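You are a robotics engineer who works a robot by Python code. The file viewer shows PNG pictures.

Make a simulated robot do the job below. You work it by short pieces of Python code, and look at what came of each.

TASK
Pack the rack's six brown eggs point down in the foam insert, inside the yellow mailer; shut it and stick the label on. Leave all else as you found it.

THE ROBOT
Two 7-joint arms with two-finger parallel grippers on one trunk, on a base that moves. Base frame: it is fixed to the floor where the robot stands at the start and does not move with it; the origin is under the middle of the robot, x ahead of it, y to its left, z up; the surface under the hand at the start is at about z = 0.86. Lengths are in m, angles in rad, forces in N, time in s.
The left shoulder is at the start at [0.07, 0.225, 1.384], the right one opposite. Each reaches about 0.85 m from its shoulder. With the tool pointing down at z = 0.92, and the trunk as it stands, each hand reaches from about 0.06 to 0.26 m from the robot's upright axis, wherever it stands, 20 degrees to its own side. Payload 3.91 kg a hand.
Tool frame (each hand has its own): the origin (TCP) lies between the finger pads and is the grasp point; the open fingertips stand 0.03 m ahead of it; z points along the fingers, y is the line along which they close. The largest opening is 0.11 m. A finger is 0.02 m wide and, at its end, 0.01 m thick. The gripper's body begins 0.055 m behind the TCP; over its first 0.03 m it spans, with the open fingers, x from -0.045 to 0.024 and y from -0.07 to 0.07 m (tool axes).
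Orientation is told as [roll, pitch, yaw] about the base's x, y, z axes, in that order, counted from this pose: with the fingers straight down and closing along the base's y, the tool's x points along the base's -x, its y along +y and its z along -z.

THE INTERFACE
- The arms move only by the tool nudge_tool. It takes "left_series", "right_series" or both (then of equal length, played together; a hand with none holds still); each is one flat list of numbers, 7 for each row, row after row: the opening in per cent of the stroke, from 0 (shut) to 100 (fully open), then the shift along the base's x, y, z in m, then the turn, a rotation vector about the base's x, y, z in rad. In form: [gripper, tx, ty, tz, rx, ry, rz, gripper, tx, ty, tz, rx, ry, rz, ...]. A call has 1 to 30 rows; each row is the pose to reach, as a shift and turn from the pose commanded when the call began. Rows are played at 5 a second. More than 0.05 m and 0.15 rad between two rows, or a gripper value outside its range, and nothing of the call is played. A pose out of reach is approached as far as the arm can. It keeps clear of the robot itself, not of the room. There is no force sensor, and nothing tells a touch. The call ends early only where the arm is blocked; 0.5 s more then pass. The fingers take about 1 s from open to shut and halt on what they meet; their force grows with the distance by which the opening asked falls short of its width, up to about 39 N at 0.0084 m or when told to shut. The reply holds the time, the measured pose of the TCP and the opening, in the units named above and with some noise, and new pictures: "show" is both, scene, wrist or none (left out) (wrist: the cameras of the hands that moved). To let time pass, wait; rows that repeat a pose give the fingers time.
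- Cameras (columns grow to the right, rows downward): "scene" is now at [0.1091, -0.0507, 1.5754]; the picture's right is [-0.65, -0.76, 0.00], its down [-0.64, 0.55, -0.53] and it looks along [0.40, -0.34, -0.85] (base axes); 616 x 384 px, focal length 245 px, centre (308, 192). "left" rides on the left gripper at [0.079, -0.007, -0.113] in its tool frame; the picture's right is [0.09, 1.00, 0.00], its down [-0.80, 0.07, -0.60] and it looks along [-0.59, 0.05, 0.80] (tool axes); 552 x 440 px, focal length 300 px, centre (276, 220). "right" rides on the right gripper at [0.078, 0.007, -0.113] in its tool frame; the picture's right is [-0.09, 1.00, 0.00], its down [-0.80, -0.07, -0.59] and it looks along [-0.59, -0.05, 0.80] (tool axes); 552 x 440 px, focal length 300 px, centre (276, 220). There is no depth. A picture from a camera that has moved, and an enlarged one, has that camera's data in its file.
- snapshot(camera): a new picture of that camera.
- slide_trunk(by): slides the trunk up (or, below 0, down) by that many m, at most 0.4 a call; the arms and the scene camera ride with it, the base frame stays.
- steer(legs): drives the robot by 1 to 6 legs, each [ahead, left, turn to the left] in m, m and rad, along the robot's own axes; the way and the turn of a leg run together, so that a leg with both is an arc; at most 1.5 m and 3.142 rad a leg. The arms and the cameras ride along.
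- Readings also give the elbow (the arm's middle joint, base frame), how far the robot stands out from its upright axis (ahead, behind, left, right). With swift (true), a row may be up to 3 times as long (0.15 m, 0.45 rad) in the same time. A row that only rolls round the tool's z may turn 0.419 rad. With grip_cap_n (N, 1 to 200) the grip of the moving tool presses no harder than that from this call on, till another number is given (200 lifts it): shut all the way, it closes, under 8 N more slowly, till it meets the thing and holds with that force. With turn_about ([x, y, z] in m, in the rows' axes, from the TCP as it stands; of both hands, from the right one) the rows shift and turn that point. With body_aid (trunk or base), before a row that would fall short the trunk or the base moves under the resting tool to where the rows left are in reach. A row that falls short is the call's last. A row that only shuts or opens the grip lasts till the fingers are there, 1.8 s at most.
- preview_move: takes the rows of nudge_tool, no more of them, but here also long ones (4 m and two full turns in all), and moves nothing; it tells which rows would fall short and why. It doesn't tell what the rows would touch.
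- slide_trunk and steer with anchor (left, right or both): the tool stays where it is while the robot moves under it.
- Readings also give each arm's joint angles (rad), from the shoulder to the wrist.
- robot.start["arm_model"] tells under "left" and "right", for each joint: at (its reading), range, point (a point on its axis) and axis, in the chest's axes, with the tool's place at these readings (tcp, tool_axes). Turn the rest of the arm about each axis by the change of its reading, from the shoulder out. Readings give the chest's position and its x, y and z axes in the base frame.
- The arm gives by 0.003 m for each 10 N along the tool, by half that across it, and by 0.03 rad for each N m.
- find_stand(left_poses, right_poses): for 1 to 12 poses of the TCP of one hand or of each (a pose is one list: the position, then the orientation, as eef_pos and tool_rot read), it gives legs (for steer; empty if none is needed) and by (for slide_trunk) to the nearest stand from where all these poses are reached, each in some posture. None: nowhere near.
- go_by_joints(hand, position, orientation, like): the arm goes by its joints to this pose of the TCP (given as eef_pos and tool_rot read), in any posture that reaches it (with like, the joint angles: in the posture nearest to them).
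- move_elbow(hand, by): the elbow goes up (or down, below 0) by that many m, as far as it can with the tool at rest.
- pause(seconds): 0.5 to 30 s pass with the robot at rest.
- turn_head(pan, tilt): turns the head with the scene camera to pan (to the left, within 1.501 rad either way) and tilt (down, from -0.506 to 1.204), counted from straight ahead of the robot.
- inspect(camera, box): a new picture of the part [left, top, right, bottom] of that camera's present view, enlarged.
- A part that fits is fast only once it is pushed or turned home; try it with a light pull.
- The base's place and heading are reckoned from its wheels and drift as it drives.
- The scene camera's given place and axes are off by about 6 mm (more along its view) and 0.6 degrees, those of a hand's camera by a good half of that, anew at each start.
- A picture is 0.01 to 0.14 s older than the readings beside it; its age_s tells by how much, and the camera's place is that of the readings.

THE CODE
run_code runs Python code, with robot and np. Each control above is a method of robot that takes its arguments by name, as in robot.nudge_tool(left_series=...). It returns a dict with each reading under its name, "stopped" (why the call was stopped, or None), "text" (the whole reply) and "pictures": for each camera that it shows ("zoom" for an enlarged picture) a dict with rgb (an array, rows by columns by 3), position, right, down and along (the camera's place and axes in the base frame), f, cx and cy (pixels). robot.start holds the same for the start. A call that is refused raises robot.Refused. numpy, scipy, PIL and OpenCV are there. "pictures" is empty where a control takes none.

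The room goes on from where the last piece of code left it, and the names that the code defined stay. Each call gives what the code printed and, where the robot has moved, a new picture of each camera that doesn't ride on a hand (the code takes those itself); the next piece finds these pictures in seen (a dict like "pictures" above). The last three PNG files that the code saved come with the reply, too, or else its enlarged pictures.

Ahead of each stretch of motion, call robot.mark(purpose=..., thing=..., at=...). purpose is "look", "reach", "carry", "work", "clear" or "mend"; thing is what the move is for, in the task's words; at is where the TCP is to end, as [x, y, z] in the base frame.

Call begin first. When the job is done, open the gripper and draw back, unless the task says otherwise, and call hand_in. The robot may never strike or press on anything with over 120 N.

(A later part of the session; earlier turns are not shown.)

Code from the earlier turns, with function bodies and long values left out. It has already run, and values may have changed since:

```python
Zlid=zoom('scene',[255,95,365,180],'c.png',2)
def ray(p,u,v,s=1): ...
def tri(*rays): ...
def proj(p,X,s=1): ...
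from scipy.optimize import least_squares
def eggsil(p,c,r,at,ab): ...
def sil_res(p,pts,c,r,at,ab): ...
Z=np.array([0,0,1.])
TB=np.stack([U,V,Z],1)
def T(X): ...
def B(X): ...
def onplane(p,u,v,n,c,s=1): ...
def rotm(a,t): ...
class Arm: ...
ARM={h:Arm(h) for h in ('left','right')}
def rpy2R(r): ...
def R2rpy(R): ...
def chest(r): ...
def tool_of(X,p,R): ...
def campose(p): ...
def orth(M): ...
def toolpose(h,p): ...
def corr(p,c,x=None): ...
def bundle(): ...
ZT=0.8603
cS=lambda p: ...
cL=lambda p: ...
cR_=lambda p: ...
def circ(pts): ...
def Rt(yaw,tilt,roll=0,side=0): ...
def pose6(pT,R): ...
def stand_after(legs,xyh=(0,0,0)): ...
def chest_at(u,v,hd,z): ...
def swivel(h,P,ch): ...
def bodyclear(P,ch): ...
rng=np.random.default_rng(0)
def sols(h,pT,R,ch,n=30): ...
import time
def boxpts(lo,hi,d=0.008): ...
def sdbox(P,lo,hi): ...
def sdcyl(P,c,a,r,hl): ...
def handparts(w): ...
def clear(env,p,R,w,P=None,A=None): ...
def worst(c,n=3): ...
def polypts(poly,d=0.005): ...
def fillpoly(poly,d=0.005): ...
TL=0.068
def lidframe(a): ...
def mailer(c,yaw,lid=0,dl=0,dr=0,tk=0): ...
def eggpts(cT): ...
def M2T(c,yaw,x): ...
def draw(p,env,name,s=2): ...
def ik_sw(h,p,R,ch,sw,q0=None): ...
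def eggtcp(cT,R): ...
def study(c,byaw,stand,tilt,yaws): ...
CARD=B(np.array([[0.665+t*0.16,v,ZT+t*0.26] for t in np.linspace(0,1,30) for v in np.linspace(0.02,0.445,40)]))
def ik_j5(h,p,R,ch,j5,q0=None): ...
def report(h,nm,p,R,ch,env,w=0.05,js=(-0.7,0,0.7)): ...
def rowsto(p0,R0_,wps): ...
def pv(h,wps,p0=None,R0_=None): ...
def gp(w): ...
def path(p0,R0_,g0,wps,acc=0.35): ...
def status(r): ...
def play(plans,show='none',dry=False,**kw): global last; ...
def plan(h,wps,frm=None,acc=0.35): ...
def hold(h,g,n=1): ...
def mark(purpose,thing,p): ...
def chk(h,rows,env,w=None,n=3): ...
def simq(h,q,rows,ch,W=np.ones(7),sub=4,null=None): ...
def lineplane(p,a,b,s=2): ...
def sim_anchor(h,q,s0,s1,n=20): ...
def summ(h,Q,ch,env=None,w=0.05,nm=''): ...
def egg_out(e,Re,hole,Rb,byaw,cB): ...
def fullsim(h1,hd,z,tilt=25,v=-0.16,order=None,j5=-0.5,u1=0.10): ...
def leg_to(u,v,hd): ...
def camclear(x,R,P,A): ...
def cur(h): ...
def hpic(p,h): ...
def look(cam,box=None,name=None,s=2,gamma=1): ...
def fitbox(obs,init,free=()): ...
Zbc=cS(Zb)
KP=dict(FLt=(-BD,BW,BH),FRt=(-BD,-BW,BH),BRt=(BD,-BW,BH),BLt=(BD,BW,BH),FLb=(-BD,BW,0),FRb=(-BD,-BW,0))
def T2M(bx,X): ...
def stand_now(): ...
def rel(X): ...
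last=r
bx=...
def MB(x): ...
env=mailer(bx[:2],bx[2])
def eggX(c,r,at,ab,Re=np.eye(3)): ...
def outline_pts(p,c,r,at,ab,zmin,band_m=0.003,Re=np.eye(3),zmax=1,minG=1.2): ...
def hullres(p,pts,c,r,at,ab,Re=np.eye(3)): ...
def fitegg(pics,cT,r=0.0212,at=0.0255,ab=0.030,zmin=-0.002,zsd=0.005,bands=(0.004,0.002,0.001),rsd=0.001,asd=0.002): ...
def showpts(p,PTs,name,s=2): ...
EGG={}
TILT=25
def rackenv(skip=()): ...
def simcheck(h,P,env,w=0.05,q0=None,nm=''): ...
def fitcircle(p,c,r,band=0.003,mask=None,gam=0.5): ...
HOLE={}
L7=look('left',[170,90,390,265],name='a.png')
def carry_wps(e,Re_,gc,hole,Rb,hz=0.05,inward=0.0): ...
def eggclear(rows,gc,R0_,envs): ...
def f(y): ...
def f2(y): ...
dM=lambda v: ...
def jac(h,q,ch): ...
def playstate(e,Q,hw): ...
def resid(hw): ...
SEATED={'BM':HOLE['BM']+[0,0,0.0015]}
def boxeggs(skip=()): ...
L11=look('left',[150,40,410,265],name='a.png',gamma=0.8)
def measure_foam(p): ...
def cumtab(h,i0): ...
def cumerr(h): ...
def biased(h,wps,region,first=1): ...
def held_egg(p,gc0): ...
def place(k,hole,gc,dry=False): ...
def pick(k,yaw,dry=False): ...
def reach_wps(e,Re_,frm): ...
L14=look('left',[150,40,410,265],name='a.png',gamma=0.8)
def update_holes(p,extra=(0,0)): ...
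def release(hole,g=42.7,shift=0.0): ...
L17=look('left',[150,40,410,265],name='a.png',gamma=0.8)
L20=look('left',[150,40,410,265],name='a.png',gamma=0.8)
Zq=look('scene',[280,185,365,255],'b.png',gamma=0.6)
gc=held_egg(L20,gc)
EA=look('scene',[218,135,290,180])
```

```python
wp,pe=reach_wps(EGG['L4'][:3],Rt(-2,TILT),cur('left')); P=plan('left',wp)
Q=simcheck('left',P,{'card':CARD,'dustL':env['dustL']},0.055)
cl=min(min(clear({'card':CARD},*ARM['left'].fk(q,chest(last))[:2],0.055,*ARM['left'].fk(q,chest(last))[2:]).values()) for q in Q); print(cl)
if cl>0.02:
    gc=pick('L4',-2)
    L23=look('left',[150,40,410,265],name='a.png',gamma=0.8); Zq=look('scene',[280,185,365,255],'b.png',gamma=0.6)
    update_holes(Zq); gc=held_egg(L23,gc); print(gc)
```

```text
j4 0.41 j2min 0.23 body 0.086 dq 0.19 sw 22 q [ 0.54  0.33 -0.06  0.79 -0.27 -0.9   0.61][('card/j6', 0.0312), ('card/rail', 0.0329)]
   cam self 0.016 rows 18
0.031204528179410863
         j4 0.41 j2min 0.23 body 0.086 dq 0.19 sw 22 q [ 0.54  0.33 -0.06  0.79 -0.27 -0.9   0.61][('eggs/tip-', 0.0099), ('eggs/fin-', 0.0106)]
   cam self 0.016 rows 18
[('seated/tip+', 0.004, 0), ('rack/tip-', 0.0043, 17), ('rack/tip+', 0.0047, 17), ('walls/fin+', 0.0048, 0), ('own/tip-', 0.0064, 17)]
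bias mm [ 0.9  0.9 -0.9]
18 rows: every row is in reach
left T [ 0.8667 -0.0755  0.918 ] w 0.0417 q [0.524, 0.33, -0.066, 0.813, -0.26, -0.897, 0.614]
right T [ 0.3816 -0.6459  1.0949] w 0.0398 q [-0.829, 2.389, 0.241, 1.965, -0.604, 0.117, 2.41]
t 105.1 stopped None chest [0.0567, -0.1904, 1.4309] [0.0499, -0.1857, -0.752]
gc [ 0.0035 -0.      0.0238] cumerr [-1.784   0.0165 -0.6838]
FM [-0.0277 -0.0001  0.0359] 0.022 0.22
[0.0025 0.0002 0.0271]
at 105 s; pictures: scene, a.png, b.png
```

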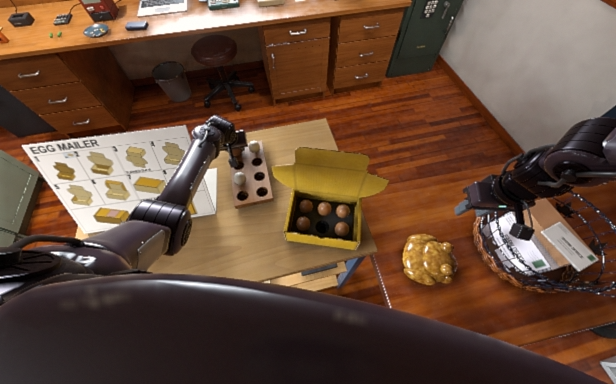

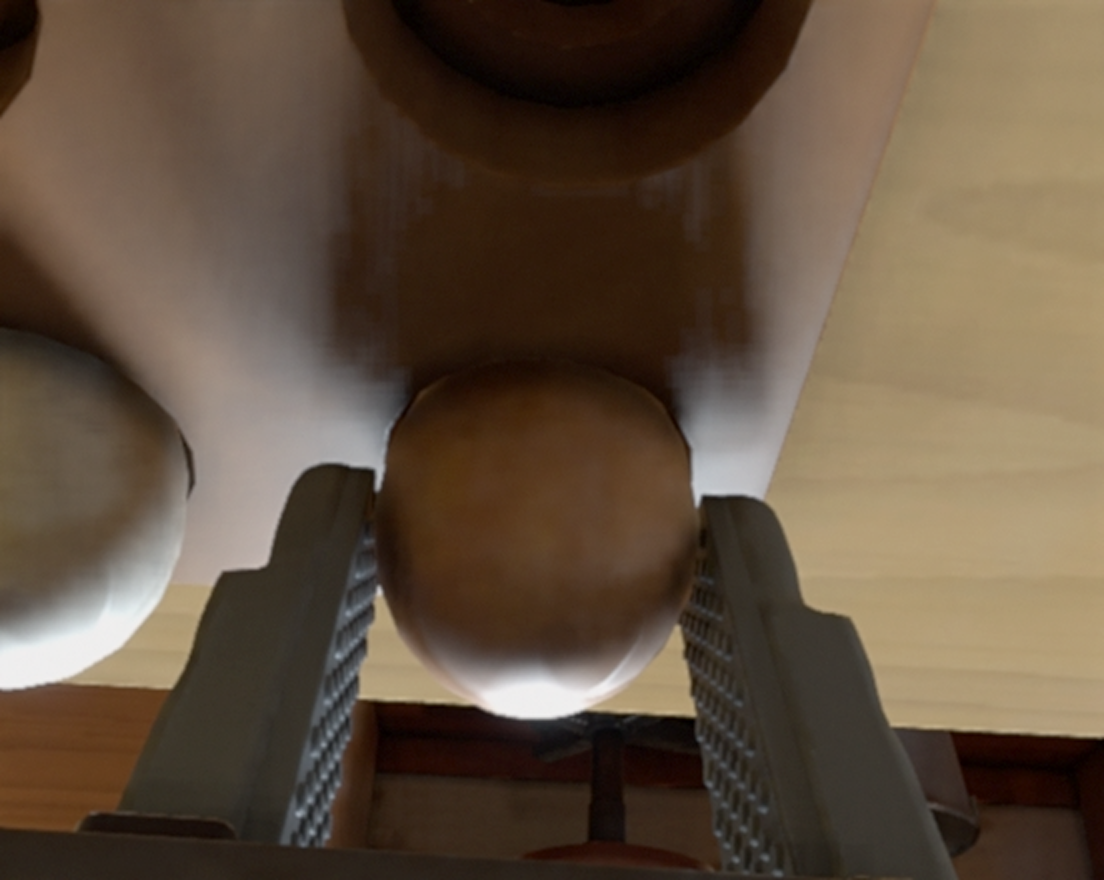

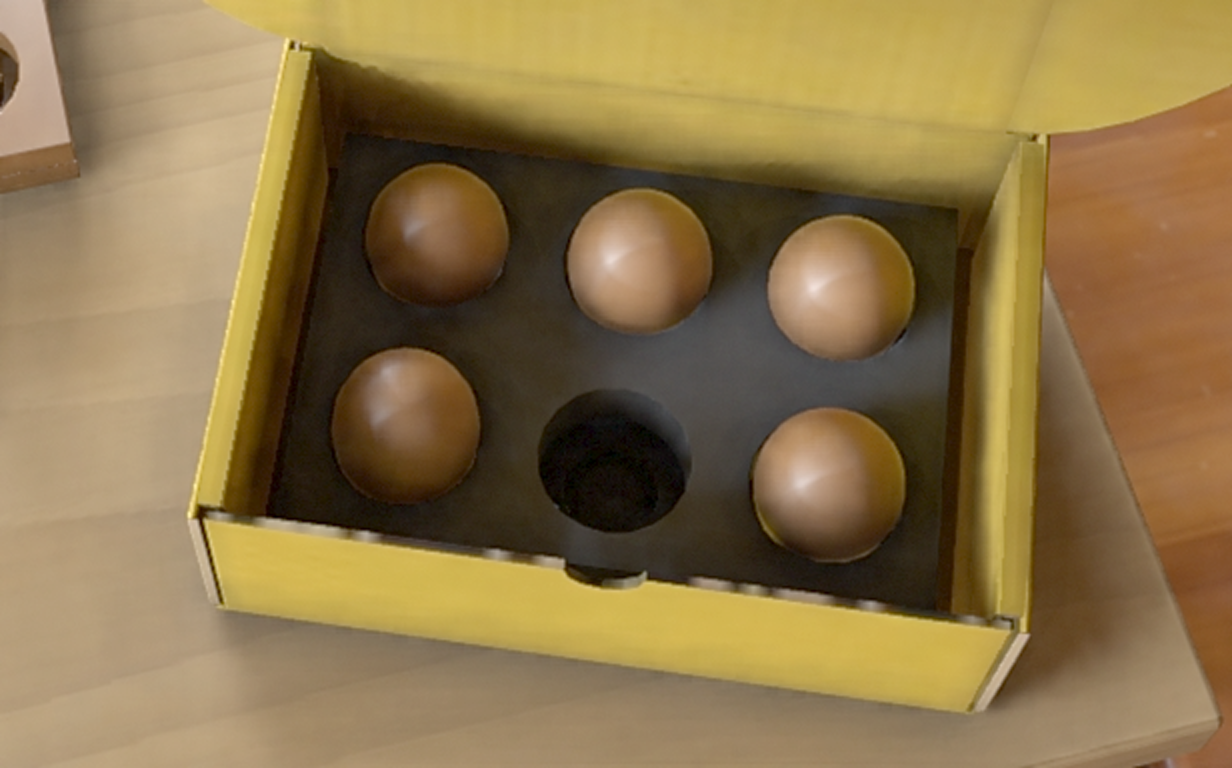

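```python
for nm,p,g0 in (('L1',L7,[0.002,0,0.0258]),('R1',L11,[0.006,0,0.027]),('R2',L14,[0.0023,0,0.0258]),('R3',L17,[0.0037,0,0.0254]),('L3',L20,[0.003,0,0.0246]),('L4',L23,[0.0025,0,0.0265])):
    x,R=p['tool']; g0=np.array(g0); pts=outline_pts(p,x+R@g0,0.0212,0.0248,0.0302,0.002,0.0015,minG=0.8)
    out=[]
    for at in (0.0248,0.0302):
        s=least_squares(lambda y:np.r_[hullres(p,pts,x+R@(g0+(y[:3]-100)*.001),y[3]*.001,at,0.055-at)/0.15,(y[3]-21.2)/0.2],[100.,100,100+(at-0.0248)*900,21.2],loss='cauchy',diff_step=1e-3); out.append(round(s.cost,1))
    s=least_squares(lambda y:np.r_[hullres(p,pts,x+R@(g0+(y[:3]-100)*.001),y[3]*.001,y[4]*.001,0.029)/0.15,(y[3]-21.2)/0.2],[100.,100,100,21.2,27.5],loss='cauchy',diff_step=1e-3)
    print(nm,'cost blunt-up/point-up',out,'free upper half',round(s.x[4],1))
Zq2=look('scene',[290,192,354,242],'a.png',gamma=0.6)
for k in SEATED:
    xx,PT,m=fitegg([Zq2],T(SEATED[k]),r=0.02123,at=0.0248,zmin=0.003,rsd=0.0001,asd=0.0001,zsd=0.00005); print(k,T2M(bx,B(xx[:3])),round(m,2))
```

```text
L1 cost blunt-up/point-up [np.float64(8.5), np.float64(8.4)] free upper half 27.0
R1 cost blunt-up/point-up [np.float64(16.0), np.float64(18.5)] free upper half 25.7
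R2 cost blunt-up/point-up [np.float64(15.6), np.float64(21.5)] free upper half 24.5
R3 cost blunt-up/point-up [np.float64(10.4), np.float64(15.4)] free upper half 25.1
L3 cost blunt-up/point-up [np.float64(7.7), np.float64(13.3)] free upper half 25.9
L4 cost blunt-up/point-up [np.float64(23.7), np.float64(23.8)] free upper half 25.8
BM [0.035  0.0005 0.0374] 0.08
BR [ 0.0346 -0.0596  0.0374] 0.09
BL [0.0348 0.0617 0.0374] 0.1
FR [-0.0273 -0.0607  0.0374] 0.13
FL [-0.0261  0.0619  0.0374] 0.08
at 105 s; pictures: a.png
```

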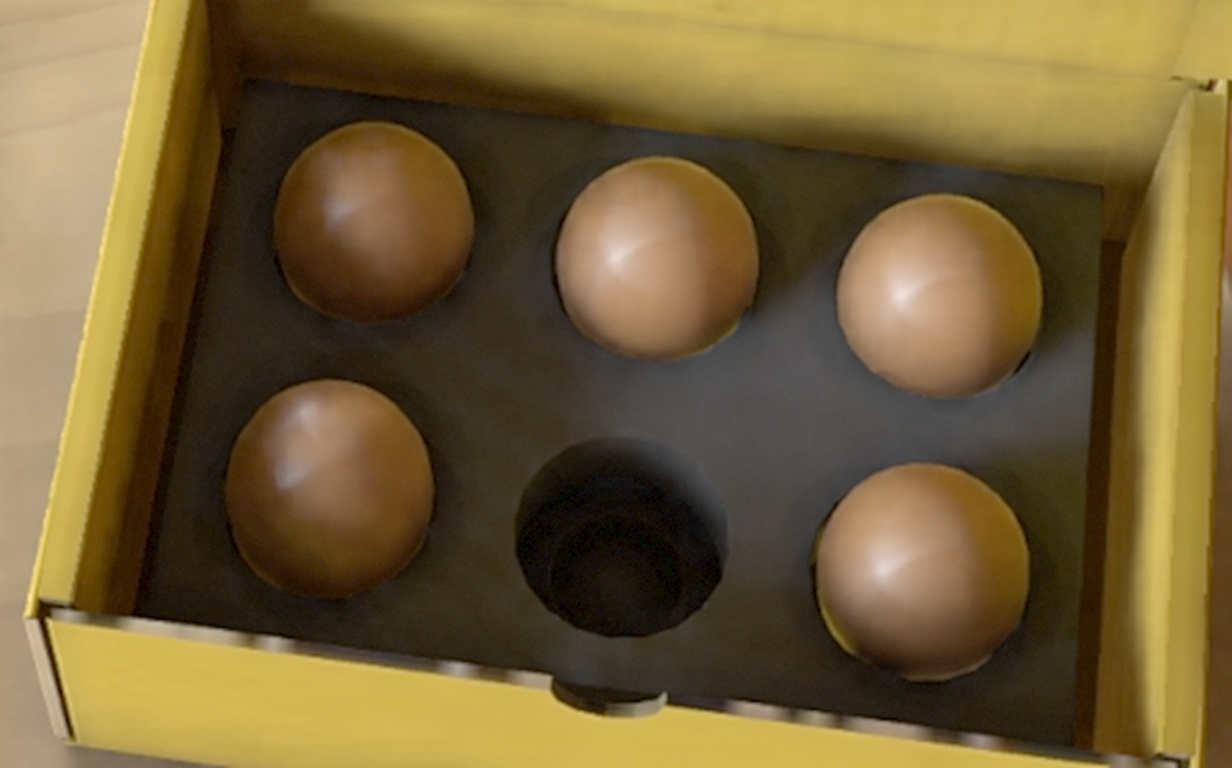

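```python
gc=np.array([0.003,0.0001,0.0255])
place('L4','FM',gc)
L24=look('left',[150,40,410,265],name='a.png',gamma=0.7)
```

```text
j4 0.36 j2min 0.21 body 0.081 dq 0.21 sw 41 q [ 0.26  0.45 -1.14  1.74 -0.01 -1.29  1.25][('eggs/tip-', 0.02), ('eggs/fin-', 0.0257)]
   cam self 0.014 rows 22
[('seated/tip+', 0.0068, 21), ('seated/tip-', 0.0085, 21), ('seated/fin+', 0.0115, 21), ('seated/fin-', 0.0128, 21)]
[0.027 0.031 0.043 0.062 0.045 0.028 0.034 0.058 0.088 0.077 0.067 0.035 0.017 0.028 0.027 0.031 0.025 0.023 0.021 0.019 0.018 0.017]
bias mm [-1.8 -0.2 -0.1]
22 rows: every row is in reach
left T [ 0.4864 -0.3103  0.9287] w 0.0417 q [0.269, 0.447, -1.143, 1.742, -0.021, -1.286, 1.264]
right T [ 0.3814 -0.6463  1.0948] w 0.0398 q [-0.827, 2.389, 0.243, 1.963, -0.606, 0.12, 2.41]
t 110.0 stopped None chest [0.0556, -0.1905, 1.4278] [0.0499, -0.1857, -0.752]
egg [-0.028  -0.0026  0.0441] target [-0.0277 -0.0001  0.0451] cumerr [-1.2491 -1.9347 -1.6776]
at 110 s; pictures: scene, a.png
```

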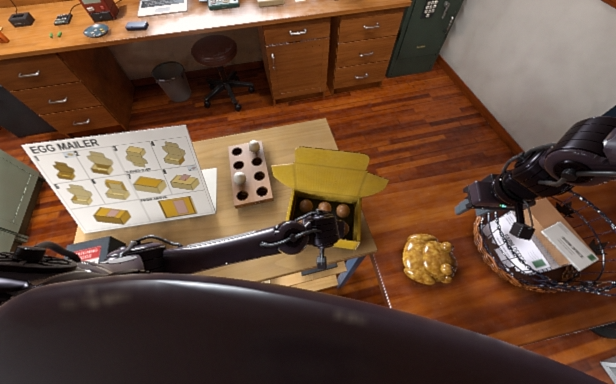

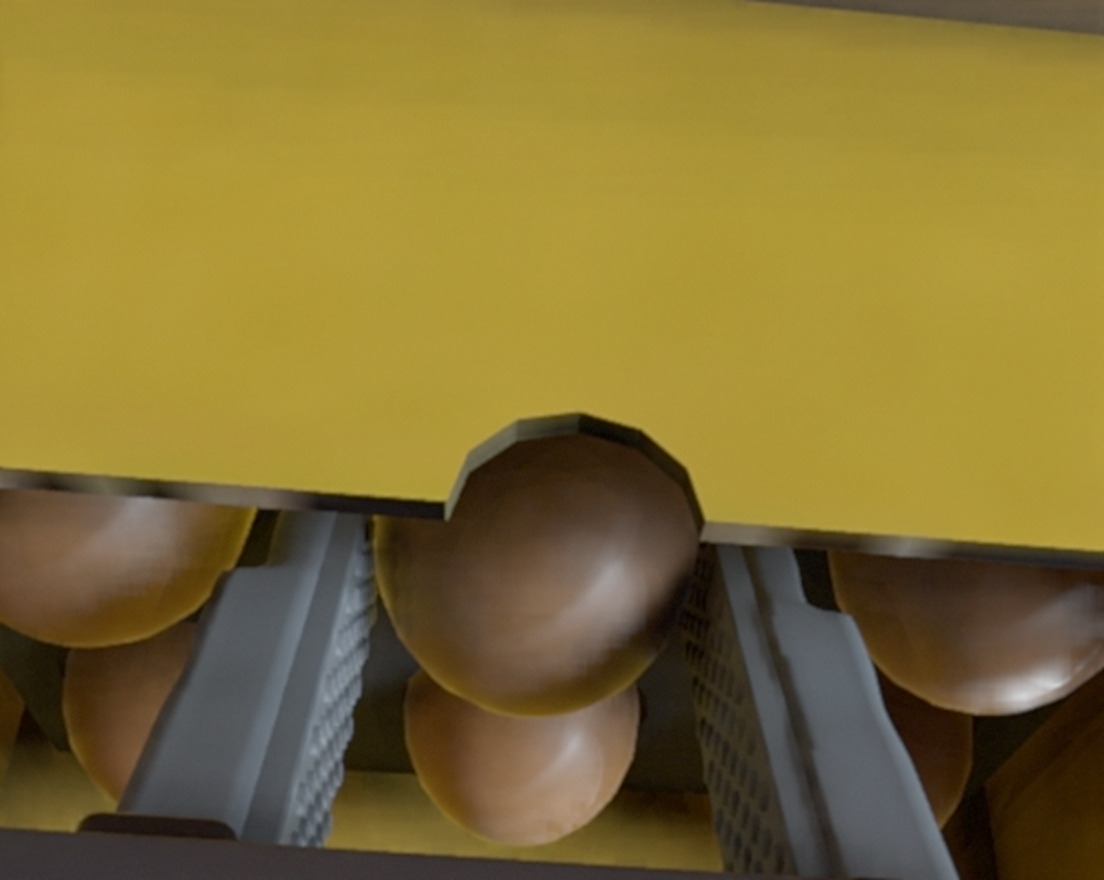

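```python
release('FM')
L25=look('left',[150,40,410,265],name='a.png',gamma=0.7)
Zl=look('scene',[268,142,332,200],'b.png'); Zr=look('scene',[330,145,394,203],'c.png')
```

```text
left T [ 0.4861 -0.3106  0.9292] w 0.0461 q [0.267, 0.445, -1.14, 1.744, -0.024, -1.288, 1.262]
right T [ 0.3812 -0.6464  1.0943] w 0.0398 q [-0.827, 2.389, 0.243, 1.963, -0.606, 0.122, 2.41]
t 110.9 stopped None chest [0.0549, -0.19, 1.4284] [0.0499, -0.1857, -0.752]
cumerr [-1.5688 -2.2474 -1.1776]
at 111 s; pictures: scene, a.png, b.png, c.png
```

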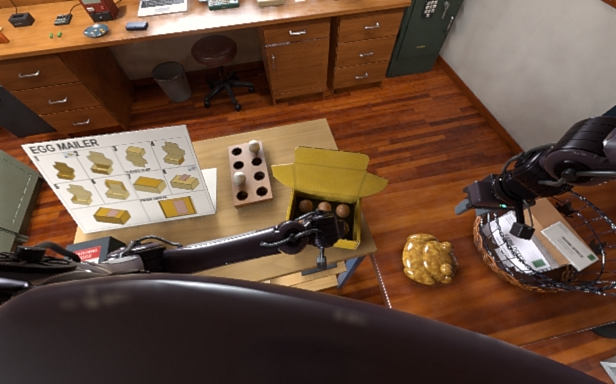

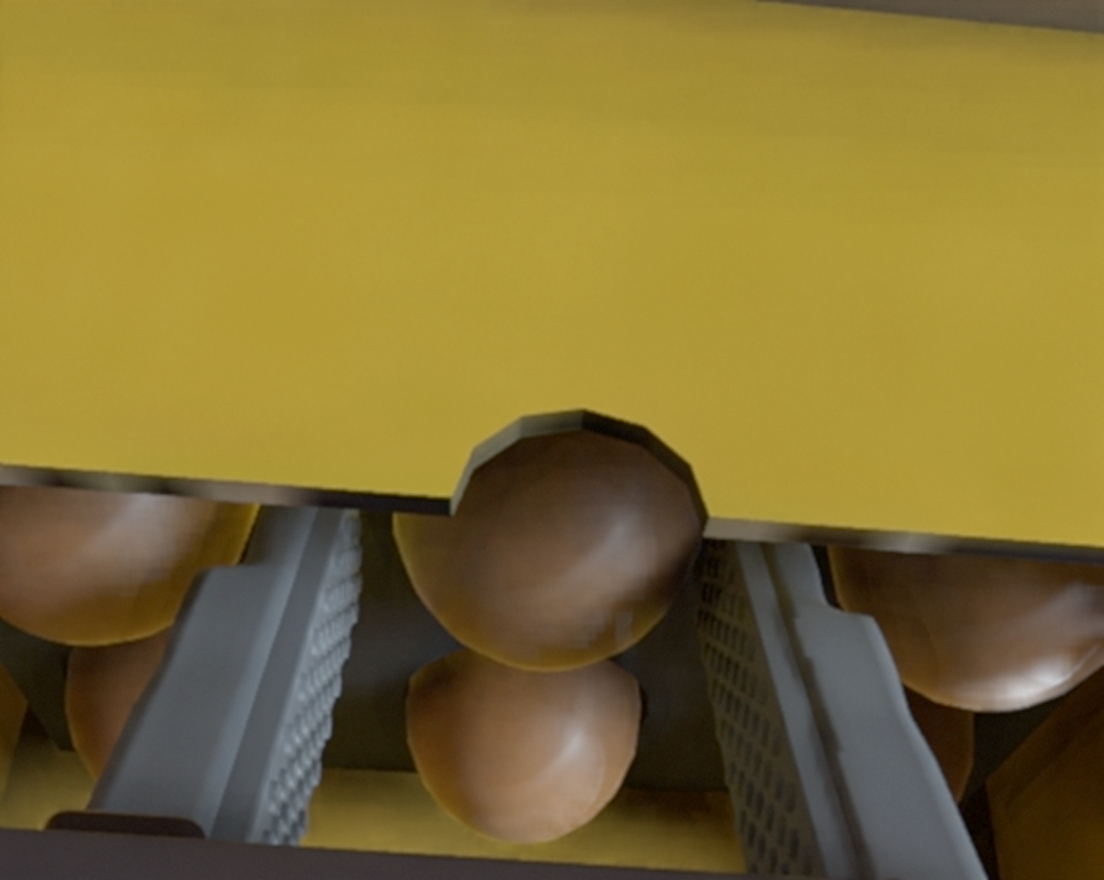

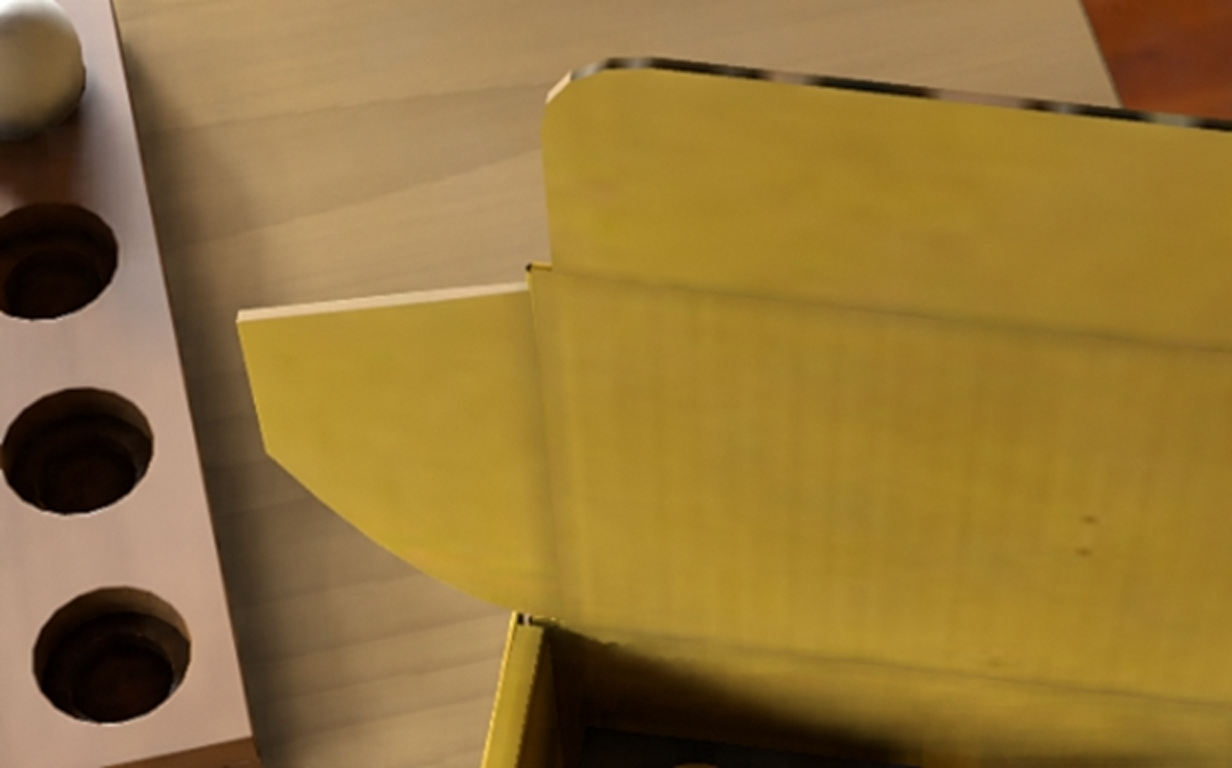

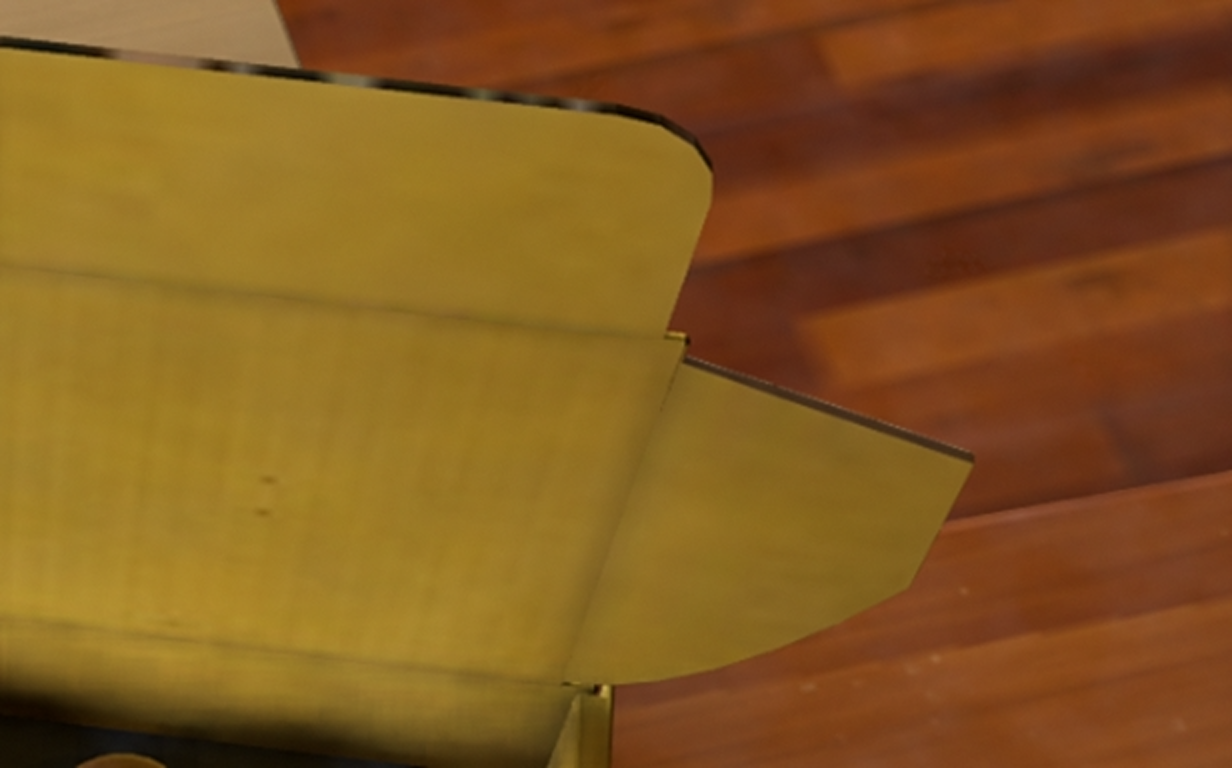

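```python
Zq=look('scene',[280,185,365,255],'a.png',gamma=0.8)
bx_old=np.array([0.5221,-0.3205,-21.5644]); bx_first=np.array([0.5293,-0.2338,0.4])
def rayM(bxx,p,uv):
    o,d=ray(p,*uv,2); return T2M(bxx,o),rotm(Z,-np.radians(bxx[2]))@T(d)
bx=fitbox([(Zl,(513,613),KP['BLt']),(Zr,(613,686),KP['BRt']),(Zq,(188,517),KP['FLt']),(Zq,(1030,630),KP['FRt']),(Zq,(214,605),KP['FLb']),(Zq,(985,709),KP['FRb'])],bx)
Zlc=cS(Zlid)
for nm,obs in {'lidTL':[(bx,Zl,(529,269)),(bx_old,Zbc,(388,193)),(bx_first,Zlc,(366,384))],'lidTR':[(bx,Zr,(687,342)),(bx_old,Zbc,(857,152)),(bx_first,Zlc,(941,212))],
   'dustLtip':[(bx,Zl,(237,323)),(bx_old,Zbc,(247,256)),(bx_first,Zlc,(180,518))],'dustLlow':[(bx,Zl,(267,452)),(bx_old,Zbc,(268,326)),(bx_first,Zlc,(207,618))],
   'dustRtip':[(bx,Zr,(972,464)),(bx_old,Zbc,(995,189))],'dustRlow':[(bx,Zr,(910,587)),(bx_old,Zbc,(976,258))],'spot':[(bx,Zr,(268,481)),(bx_old,Zbc,(674,272)),(bx_first,Zlc,(718,428))]}.items():
    X,e=tri(*[rayM(*o) for o in obs]); print(nm,X,e)
def onM(p,uv,axis,val):
    o,d=rayM(bx,p,uv); return o+d*(val-o[axis])/d[axis]
print([onM(p,uv,0,0.0725) for p,uv in [(Zl,(640,68)),(Zl,(1100,112)),(Zr,(600,113)),(Zl,(552,270)),(Zl,(900,312)),(Zr,(666,338)),(Zl,(990,678)),(Zr,(300,652)),(Zl,(532,292)),(Zr,(683,362)),(Zl,(555,560)),(Zr,(590,600)),(Zl,(420,565)),(Zr,(720,668)),(Zr,(655,682)),(Zr,(565,685))]])
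```

```text
box [  0.5193  -0.3213 -21.7272] res mm [ 1.1  0.5 -0.4 -0.4  1.  -0.5 -0.6 -1.1  0.5  1.1 -1.5  0.9]
lidTL [0.0734 0.1    0.2211] [0.0003 0.0003 0.0002]
lidTR [ 0.0743 -0.1005  0.2188] [0.0001 0.0004 0.0002]
dustLtip [0.0733 0.1656 0.1894] [0.0007 0.0001 0.0007]
dustLlow [0.0713 0.1653 0.1419] [0.0009 0.0008 0.001 ]
dustRtip [ 0.0759 -0.1674  0.1845] [0.0006 0.0006]
dustRlow [ 0.0698 -0.1649  0.1437] [0.0004 0.0004]
spot [ 0.0721 -0.022   0.1526] [0.0004 0.0006 0.0002]
[array([0.0725, 0.0748, 0.2896]), array([ 0.0725, -0.0112,  0.291 ]), array([ 0.0725, -0.0705,  0.2891]), array([0.0725, 0.0949, 0.2234]), array([0.0725, 0.023 , 0.2222]), array([ 0.0725, -0.0958,  0.2221]), array([ 0.0725, -0.005 ,  0.0781]), array([ 0.0725, -0.0366,  0.0791]), array([0.0725, 0.0995, 0.215 ]), array([ 0.0725, -0.1007,  0.2146]), array([0.0725, 0.1   , 0.1092]), array([ 0.0725, -0.099 ,  0.1184]), array([0.0725, 0.1333, 0.0996]), array([ 0.0725, -0.1335,  0.0949]), array([ 0.0725, -0.1203,  0.0849]), array([ 0.0725, -0.1002,  0.0784])]
at 111 s; pictures: a.png
```

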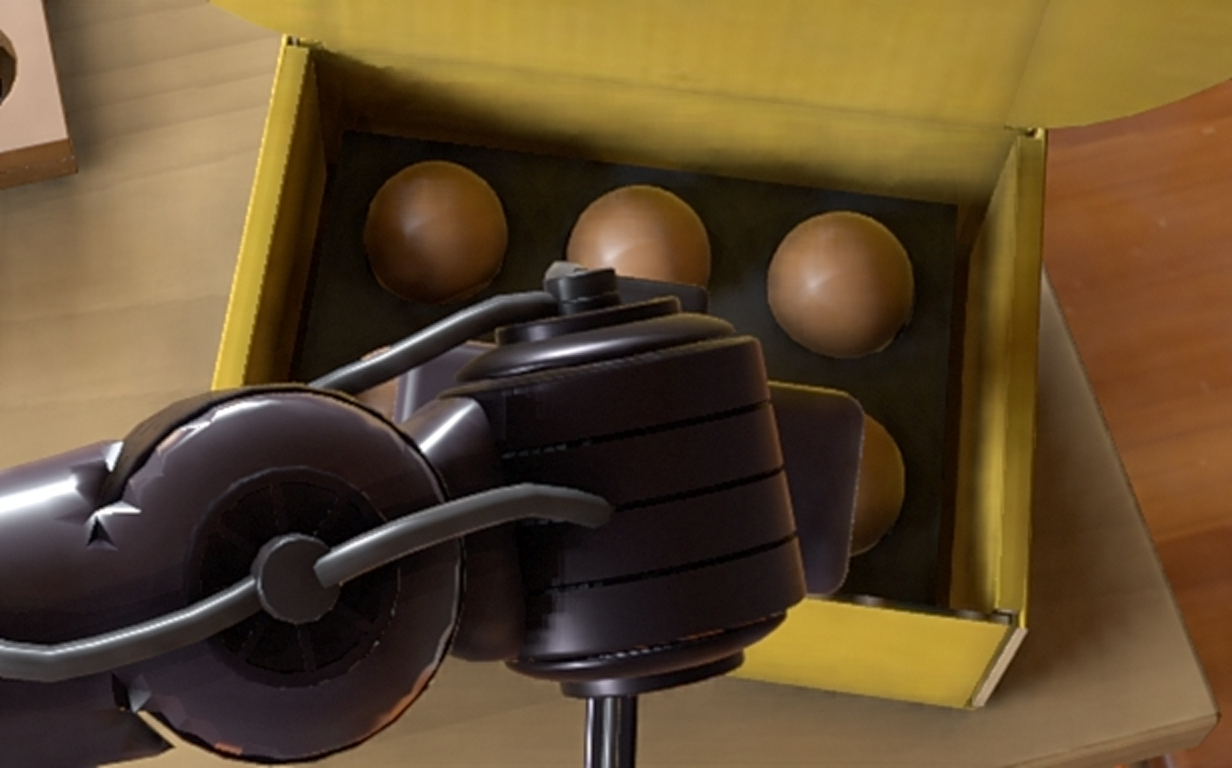

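```python
bx=fitbox([(Zq,(283,36),KP['BLt']),(Zq,(1046,127),KP['BRt']),(Zq,(1028,626),KP['FRt']),(Zq,(982,707),KP['FRb'])],bx)
HX,HZ,LL,LW=0.074,0.078,0.143,0.100
DUST=[(0,0.001),(0.008,0.001),(0.02,0.007),(0.033,0.018),(0.05,0.038),(0.066,0.063),(0.066,0.111),(0,0.136)]
_lid=fillpoly([(-LW,0),(LW,0),(LW,LL),(-LW,LL)],.006);_dust=fillpoly(DUST);_tuck=fillpoly([(-.0955,0),(.0955,0),(.0955,.045),(.088,.061),(.073,TL),(-.073,TL),(-.088,.061),(-.0955,.045)],.005)
def RM(): return TB@rotm(Z,np.radians(bx[2]))
def RtM(yaw,tilt,roll=0,side=0): return Rt(bx[2]+yaw,tilt,roll,side)
def envM(**k):
    E=mailer(bx[:2],bx[2],**k); E['card']=CARD; E.update(boxeggs()); E['rackeggs']=rackenv()['eggs']; E['table']=TABLE; return E
TABLE=B(np.array([[u,v,ZT] for u in np.arange(0.39,0.8,0.02) for v in np.arange(-0.46,0.47,0.02)]))
def about(pose,pt,axis,deg):
    p,R=pose; M=rotm(axis,np.radians(deg)); return pt+M@(p-pt),M@R
def tuckpose(phi,psi=45,t=0.025,y=0.055,back=0.0):
    R=RtM(-90,psi); p=MB([HX,y,HZ+LL+t])-R[:,2]*(0.03+back)
    return about((p,R),MB([HX,0,HZ+LL]),dM([0,-1,0]),phi)
x,R=cur('left'); ch=chest(last)
for psi in (35,45,55):
    pa,Ra=tuckpose(0,psi,back=0.07); pg,Rg=tuckpose(0,psi)
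    wps=[(42,x+[0,0,0.03],R,.1),(38,MB([-0.03,0.05,0.19]),RtM(-20,28),.2),(26,MB([0.0,0.15,0.29]),RtM(-65,psi-4),.2),(20,pa,Ra,.15)]
    P=plan('left',wps); Q=simcheck('left',P,envM(),0.03,nm='approach')
    rows=path(pa,Ra,20,[(20,pg,Rg,.1)])+[(6,*tuckpose(a,psi)) for a in np.arange(0,126,6.25)]
    Q2=simq('left',Q[-1],[(0,pa,Ra)]+rows,ch); summ('left',Q2,ch,None,nm='fold'); print(np.round(Q2[-21::5],2),round(min(camclear(*ARM['left'].fk(q,ch)) for q in Q2),3))
    for a,q in zip((0,62.5,125),Q2[-21::10]):
        E=envM(tk=a); E.pop('tuck'); f=ARM['left'].fk(q,ch); print(a,worst(clear(E,*tuckpose(a,psi),0.006,f[2],f[3]),3))
```

```text
box [  0.5197  -0.3213 -21.531 ] res mm [ 0.9  0.5 -0.5 -0.4  0.1 -0.7 -0.5  0.7]
approach j2 -0.47 j2min -0.87 body -0.075 dq 0.46 sw -57 q [ 0.67 -0.68  0.8   1.81 -0.52 -2.27 -1.42][('seated/tip+', -0.0006), ('seated/tip-', 0.0003)]
   cam self -0.014 rows 17
fold     j7 -1.21 j2min -1.22 body -0.075 dq 0.71 sw 165 q [ 1.2  -0.08  3.27  1.29 -0.89 -2.39 -4.22]
[[ 0.54 -0.7   0.75  1.74 -0.6  -2.09 -1.36]
 [ 0.33 -0.98  0.88  2.07 -0.84 -1.67 -1.74]
 [ 1.73 -0.81  2.9   2.1  -0.99 -1.55 -3.04]
 [ 1.52 -0.14  3.28  1.8  -1.01 -2.07 -3.93]
 [ 1.2  -0.08  3.27  1.29 -0.89 -2.39 -4.22]] 0.015
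0 [('lid/tip+', 0.0195), ('lid/tip-', 0.0195), ('lid/fin+', 0.0401)]
62.5 [('lid/tip+', 0.0195), ('lid/tip-', 0.0195), ('lid/fin+', 0.0401)]
125 [('lid/tip-', 0.0085), ('walls/rail', 0.0121), ('walls/motor', 0.0175)]
approach j2 -0.60 j2min -1.00 body -0.075 dq 0.53 sw -62 q [ 0.75 -0.68  0.98  1.78 -0.41 -2.28 -1.62][('seated/tip+', -0.0006), ('seated/tip-', 0.0003)]
   cam self -0.007 rows 17
fold     j7 -1.61 j2min -1.13 body -0.049 dq 0.31 sw -150 q [ 1.22 -0.4   2.69  1.41 -0.21 -2.24 -4.62]
[[ 0.63 -0.74  0.94  1.72 -0.48 -2.1  -1.56]
 [ 0.65 -1.02  1.24  2.01 -0.55 -1.8  -2.16]
 [ 1.43 -1.02  2.27  2.07 -0.02 -1.72 -3.54]
 [ 1.46 -0.62  2.66  1.84 -0.07 -2.   -4.28]
 [ 1.22 -0.4   2.69  1.41 -0.21 -2.24 -4.62]] 0.022
0 [('lid/tip+', 0.0182), ('lid/tip-', 0.0182), ('lid/fin+', 0.0358)]
62.5 [('lid/tip+', 0.0182), ('lid/tip-', 0.0182), ('lid/fin+', 0.0358)]
125 [('lid/tip-', 0.0075), ('lid/tip+', 0.0166), ('lid/fin-', 0.0178)]
approach j2 -0.72 j2min -1.12 body -0.075 dq 0.64 sw -67 q [ 0.83 -0.65  1.15  1.72 -0.29 -2.3  -1.79][('seated/tip+', -0.0006), ('seated/tip-', 0.0003)]
   cam self -0.004 rows 18
fold     j7 -1.51 j2min -1.00 body -0.028 dq 0.21 sw -138 q [ 1.19 -0.45  2.53  1.4  -0.26 -2.25 -4.52]
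[[ 0.73 -0.74  1.12  1.68 -0.34 -2.13 -1.75]
 [ 0.84 -0.95  1.45  1.92 -0.37 -1.94 -2.41]
 [ 1.24 -0.94  2.07  1.96 -0.11 -1.9  -3.4 ]
 [ 1.34 -0.68  2.44  1.77 -0.13 -2.07 -4.11]
 [ 1.19 -0.45  2.53  1.4  -0.26 -2.25 -4.52]] 0.027
0 [('lid/tip+', 0.0171), ('lid/tip-', 0.0171), ('lid/fin+', 0.0311)]
62.5 [('lid/tip+', 0.0171), ('lid/tip-', 0.0171), ('lid/fin+', 0.0311)]
125 [('lid/tip-', 0.007), ('dustL/rail', 0.0118), ('lid/fin-', 0.0141)]
at 111 s; pictures: none, as the robot has not moved
```

```python
def allsols(h,p,R,ch,n=40):
    a=ARM[h]; out=[]
    for k in range(n):
        q0=rng.uniform(a.rng[:,0]*.8,a.rng[:,1]*.8); q,e=a.ik(p,R,ch,q0,it=45,marg=0.1)
        if e<5e-4 and bodyclear(a.fk(q,ch)[2],ch)>0 and all(abs(q-o).max()>0.15 for o in out): out.append(q)
    return out
def score(h,Q,ch):
    a=ARM[h]; m=np.minimum(Q-a.rng[:,0],a.rng[:,1]-Q); F=[a.fk(q,ch) for q in Q[::2]]
    bc=min(bodyclear(f[2],ch) for f in F); cc=min(camclear(*f) for f in F); dq=abs(np.diff(Q,axis=0)).max()
    return min(m.min(),(bc+0.005)*8,(cc+0.018)*20,(0.6-dq)*2),f'j{m.min(0).argmin()+1} {m.min():.2f} body {bc:.3f} cam {cc:.3f} dq {dq:.2f} sw {swivel(h,F[0][2],ch):.0f}->{swivel(h,F[-1][2],ch):.0f}'
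def search(h,poses,ch,n=30,top=2,nm=''):
    res=[]
    for q in allsols(h,*poses[0],ch,n):
        Q=np.vstack([q,simq(h,q,[(0,*p) for p in poses],ch,sub=2)]); s,t=score(h,Q,ch); res.append((s,t,Q))
    res.sort(key=lambda r:-r[0])
    for s,t,Q in res[:top]: print(nm,h,f'{s:.2f}',t,np.round(Q[0],2),np.round(Q[-1],2))
    if not res: print(nm,h,'none')
    return res
def tuckpose(phi,psi=45,roll=0,t=0.025,y=None,back=0.0):
    if y is None: y=np.clip(psi/45,-1,1)*0.055
    R=RtM(-90,psi,roll); p=MB([HX,y,HZ+LL+t])-R[:,2]*(0.03+back)
    return about((p,R),MB([HX,0,HZ+LL]),dM([0,-1,0]),phi)
t0=time.time()
for h,psis in (('left',(0,25,45,60)),('right',(0,-25,-45,-60))):
    for psi in psis:
        for roll in (0,180):
            search(h,[tuckpose(0,psi,roll,back=0.06)]+[tuckpose(a,psi,roll) for a in np.arange(0,121,10)],ch,n=20,top=1,nm=f'psi {psi} roll {roll}')
print(time.time()-t0)
```

```text
psi 0 roll 0 left none
psi 0 roll 180 left -1.12 j3 -1.12 body -0.007 cam 0.024 dq 0.60 sw 112->155 [ 1.87  0.22 -1.9   1.43 -1.35  0.32 -1.87] [ 0.46 -0.51 -3.68  0.16 -1.96 -0.96 -0.13]
psi 25 roll 0 left -0.15 j5 -0.15 body 0.069 cam 0.038 dq 0.54 sw 79->91 [ 1.39  0.75 -1.31  1.66 -1.36  0.13  0.97] [ 0.51  0.39 -1.89  1.08  1.61  0.14 -0.75]
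psi 25 roll 180 left -0.92 j7 -0.92 body 0.086 cam 0.075 dq 0.57 sw 103->124 [ 1.8   0.76 -1.88  1.73 -1.    0.35 -2.02] [ 0.7   0.26 -2.37  0.95  1.85 -0.28 -3.84]
psi 45 roll 0 left 0.23 j5 0.23 body 0.152 cam 0.076 dq 0.24 sw 72->85 [ 0.98  0.96 -0.95  1.65 -1.23  0.31  0.68] [ 0.2   0.7  -1.19  1.4   0.81  0.75 -1.03]
psi 45 roll 180 left -0.72 j7 -0.72 body 0.179 cam 0.062 dq 0.25 sw 122->142 [ 2.04  0.91 -2.46  1.77 -0.31  0.63 -1.99] [ 0.83  0.53 -2.36  1.14  1.63  0.1  -3.72]
psi 60 roll 0 left 0.61 j4 0.61 body 0.211 cam 0.098 dq 0.18 sw 90->105 [ 1.12  1.1  -1.37  1.62 -0.77  0.67  0.7 ] [ 0.51  0.82 -1.53  1.37  0.83  0.78 -0.9 ]
psi 60 roll 180 left -0.66 j7 -0.66 body 0.198 cam 0.053 dq 0.18 sw 123->142 [ 1.86  1.   -2.45  1.67 -0.02  0.78 -2.01] [ 0.93  0.64 -2.34  1.19  1.45  0.38 -3.66]
psi 0 roll 0 right -1.16 j3 -1.16 body -0.023 cam 0.019 dq 0.67 sw 113->152 [ 1.84 -0.   -1.88  1.24 -1.37  0.36 -1.98] [ 0.35 -0.53 -3.73 -0.07 -1.69 -1.13 -0.43]
psi 0 roll 180 right -1.22 j3 -1.22 body -0.024 cam 0.085 dq 0.70 sw 129->155 [ 1.99 -0.05 -2.1   1.31 -1.14  0.54  1.29] [ 0.35 -0.53 -3.78 -0.07 -1.7  -1.08  2.71]
psi -25 roll 0 right -0.85 j7 -0.85 body 0.087 cam 0.073 dq 0.66 sw 132->162 [ 2.1   0.38 -2.36  1.65 -0.48  0.58 -1.76] [ 0.79 -0.06 -2.98  0.65  2.   -0.86 -3.76]
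psi -25 roll 180 right -0.14 j5 -0.14 body 0.072 cam 0.040 dq 0.51 sw 83->97 [ 1.48  0.53 -1.42  1.5  -1.32  0.18  0.92] [ 0.6   0.24 -2.06  0.94  1.6   0.05 -0.67]
psi -45 roll 0 right -0.72 j7 -0.72 body 0.163 cam 0.058 dq 0.25 sw 112->124 [ 1.79  0.76 -2.11  1.63 -0.51  0.64 -2.09] [ 0.78  0.45 -2.18  1.09  1.45  0.29 -3.71]
psi -45 roll 180 right 0.25 j5 0.25 body 0.151 cam 0.077 dq 0.22 sw 95->104 [ 1.51  0.81 -1.69  1.58 -0.85  0.54  0.85] [ 0.63  0.54 -1.84  1.18  1.22  0.52 -0.71]
psi -60 roll 0 right -0.60 j7 -0.60 body 0.174 cam 0.055 dq 0.20 sw 125->136 [ 1.77  0.77 -2.37  1.55  0.05  0.81 -1.93] [ 0.95  0.48 -2.33  1.07  1.39  0.41 -3.6 ]
psi -60 roll 180 right 0.56 j5 0.56 body 0.187 cam 0.099 dq 0.17 sw 97->105 [ 1.37  0.88 -1.68  1.51 -0.63  0.74  0.79] [ 0.7   0.65 -1.76  1.24  0.91  0.75 -0.78]
12.283820390701294
at 111 s; pictures: none, as the robot has not moved
```

```python
def tuckR(phi,psi=56,t=0.03,y=-0.056,back=0.0):
    R=RtM(90,psi); p=MB([HX,y,HZ+LL+t])-R[:,2]*(0.03+back)
    return about((p,R),MB([HX,0,HZ+LL]),dM([0,-1,0]),phi)
for a in (0,90,110,125):
    E=envM(tk=a); E.pop('tuck'); print(a,worst(clear(E,*tuckR(a),0.006),3))
def dustpose(side,phi,tilt=65,roll=0,d=0.027,s=0.072,back=0.0,lid=0):
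    R=RtM(-90*side,tilt,roll); p=MB([HX,side*(LW+d),HZ+s])-R[:,2]*(0.03+back)
    P=about((p,R),MB([HX,side*LW,0]),Z*side,phi)
    return about(P,MB([HX,0,HZ]),dM([0,-1,0]),lid)
for tilt,roll in ((50,0),(60,0),(70,0),(75,180),(90,180)):
    for a in (0,60,90,105,120,130):
        E=envM(tk=95,dl=a); E.pop('dustL'); print(tilt,roll,a,worst(clear(E,*dustpose(1,a,tilt,roll),0.006),2))
    for h,side in (('left',1),('right',-1)):
        search(h,[dustpose(side,0,tilt,roll,back=0.06)]+[dustpose(side,a,tilt,roll) for a in np.arange(0,121,10)],ch,n=20,top=1,nm=f'tilt {tilt} roll {roll}')
```

```text
0 [('lid/tip-', 0.022), ('lid/tip+', 0.022), ('lid/fin+', 0.0355)]
90 [('lid/tip+', 0.0218), ('lid/tip-', 0.022), ('lid/fin+', 0.0355)]
110 [('lid/tip+', 0.0163), ('lid/tip-', 0.0216), ('lid/fin+', 0.0266)]
125 [('lid/tip+', 0.0106), ('dustR/rail', 0.0147), ('lid/fin+', 0.0177)]
50 0 0 [('lid/tip+', 0.0208), ('lid/tip-', 0.0208)]
50 0 60 [('lid/tip+', 0.0208), ('lid/tip-', 0.0208)]
50 0 90 [('tuck/rail', 0.012), ('tuck/fin-', 0.0145)]
50 0 105 [('tuck/rail', -0.0013), ('tuck/fin-', 0.0076)]
50 0 120 [('tuck/rail', -0.0141), ('tuck/fin-', 0.0021)]
50 0 130 [('tuck/rail', -0.0201), ('tuck/fin+', 0.002)]
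tilt 50 roll 0 left 0.12 j3 0.12 body 0.124 cam 0.050 dq 0.23 sw 127->84 [ 1.72  0.98 -2.45  1.52 -0.16  0.77  0.92] [ 0.85  0.54 -1.7   1.82  0.31 -1.72  1.77]
tilt 50 roll 0 right 0.30 j6 0.30 body 0.105 cam 0.017 dq 0.25 sw 99->80 [ 1.28  0.84 -1.69  1.32 -0.8   0.69  0.52] [ 0.92  0.3  -1.89  1.64  0.92 -1.7   1.25]
60 0 0 [('lid/tip+', 0.0222), ('lid/tip-', 0.0222)]
60 0 60 [('lid/tip+', 0.0222), ('lid/tip-', 0.0222)]
60 0 90 [('tuck/rail', 0.0209), ('lid/tip-', 0.0222)]
60 0 105 [('tuck/rail', 0.0038), ('tuck/motor', 0.0177)]
60 0 120 [('tuck/rail', -0.0073), ('tuck/motor', 0.0028)]
60 0 130 [('tuck/rail', -0.0156), ('tuck/motor', -0.0001)]
tilt 60 roll 0 left -0.07 j5 -0.07 body -0.008 cam 0.046 dq 0.29 sw 86->6 [ 0.82  0.99 -1.11  1.24 -1.05  0.73  0.23] [ 0.04 -0.03 -0.93  1.55  1.54 -0.54 -0.04]
tilt 60 roll 0 right -0.13 j5 -0.13 body 0.008 cam 0.040 dq 0.31 sw 90->20 [ 1.07  0.79 -1.43  1.12 -0.97  0.81  0.28] [ 0.22 -0.03 -1.18  1.41  1.59 -0.72  0.05]
70 0 0 [('lid/tip+', 0.0238), ('lid/tip-', 0.0238)]
70 0 60 [('lid/tip+', 0.0238), ('lid/tip-', 0.0238)]
70 0 90 [('lid/tip-', 0.0237), ('lid/tip+', 0.0238)]
70 0 105 [('tuck/rail', 0.0186), ('lid/tip-', 0.0196)]
70 0 120 [('tuck/motor', 0.0074), ('tuck/rail', 0.0082)]
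70 0 130 [('tuck/motor', -0.0048), ('tuck/rail', 0.0)]
tilt 70 roll 0 left -0.28 j5 0.12 body -0.040 cam 0.066 dq 0.27 sw 93->-11 [ 0.86  0.93 -1.27  1.07 -0.94  1.    0.18] [-0.12 -0.16 -0.76  1.49  1.35 -0.14  0.01]
tilt 70 roll 0 right -0.31 j5 -0.31 body 0.028 cam 0.036 dq 0.24 sw 120->44 [ 1.23  0.78 -2.03  1.09  0.02  1.15  0.92] [ 0.41 -0.   -1.52  1.22  1.78 -0.83  0.22]
75 180 0 [('lid/tip-', 0.0247), ('lid/tip+', 0.0247)]
75 180 60 [('lid/tip-', 0.0247), ('lid/tip+', 0.0247)]
75 180 90 [('lid/tip+', 0.0245), ('lid/tip-', 0.0247)]
75 180 105 [('lid/tip+', 0.0204), ('lid/tip-', 0.0245)]
75 180 120 [('lid/tip+', 0.015), ('tuck/rail', 0.0169)]
75 180 130 [('tuck/rail', 0.0103), ('lid/tip+', 0.0106)]
tilt 75 roll 180 left -0.30 j5 -0.30 body 0.010 cam 0.020 dq 0.21 sw 119->30 [ 1.05  0.97 -1.85  1.13  0.02  1.21 -2.28] [ 0.26  0.06 -1.31  1.28  1.77 -0.58 -2.92]
tilt 75 roll 180 right -0.11 j5 -0.06 body -0.018 cam 0.016 dq 0.23 sw 108->12 [ 1.08  0.73 -1.75  0.95 -0.38  1.24 -2.56] [ 0.13 -0.1  -1.13  1.24  1.52 -0.33 -2.94]
90 180 0 [('card/j6', 0.0028), ('lid/tip-', 0.0272)]
90 180 60 [('lid/tip-', 0.0272), ('lid/tip+', 0.0272)]
90 180 90 [('lid/tip+', 0.027), ('lid/tip-', 0.0272)]
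90 180 105 [('lid/tip+', 0.0227), ('lid/tip-', 0.0269)]
90 180 120 [('lid/tip+', 0.0169), ('lid/tip-', 0.0251)]
90 180 130 [('lid/tip+', 0.0124), ('lid/tip-', 0.0226)]
tilt 90 roll 180 left -0.17 j5 -0.17 body -0.019 cam 0.010 dq 0.23 sw 110->11 [ 0.73  0.75 -1.51  0.73  0.29  1.54 -2.09] [ 0.11 -0.1  -1.07  1.03  1.64 -0.08 -2.75]
tilt 90 roll 180 right -0.31 j5 -0.31 body 0.015 cam 0.023 dq 0.37 sw 102->45 [ 0.78  0.4  -1.54  0.33  0.55  1.71 -1.8 ] [ 0.36 -0.15 -1.59  0.77  1.77 -0.56 -2.63]
at 111 s; pictures: none, as the robot has not moved
```

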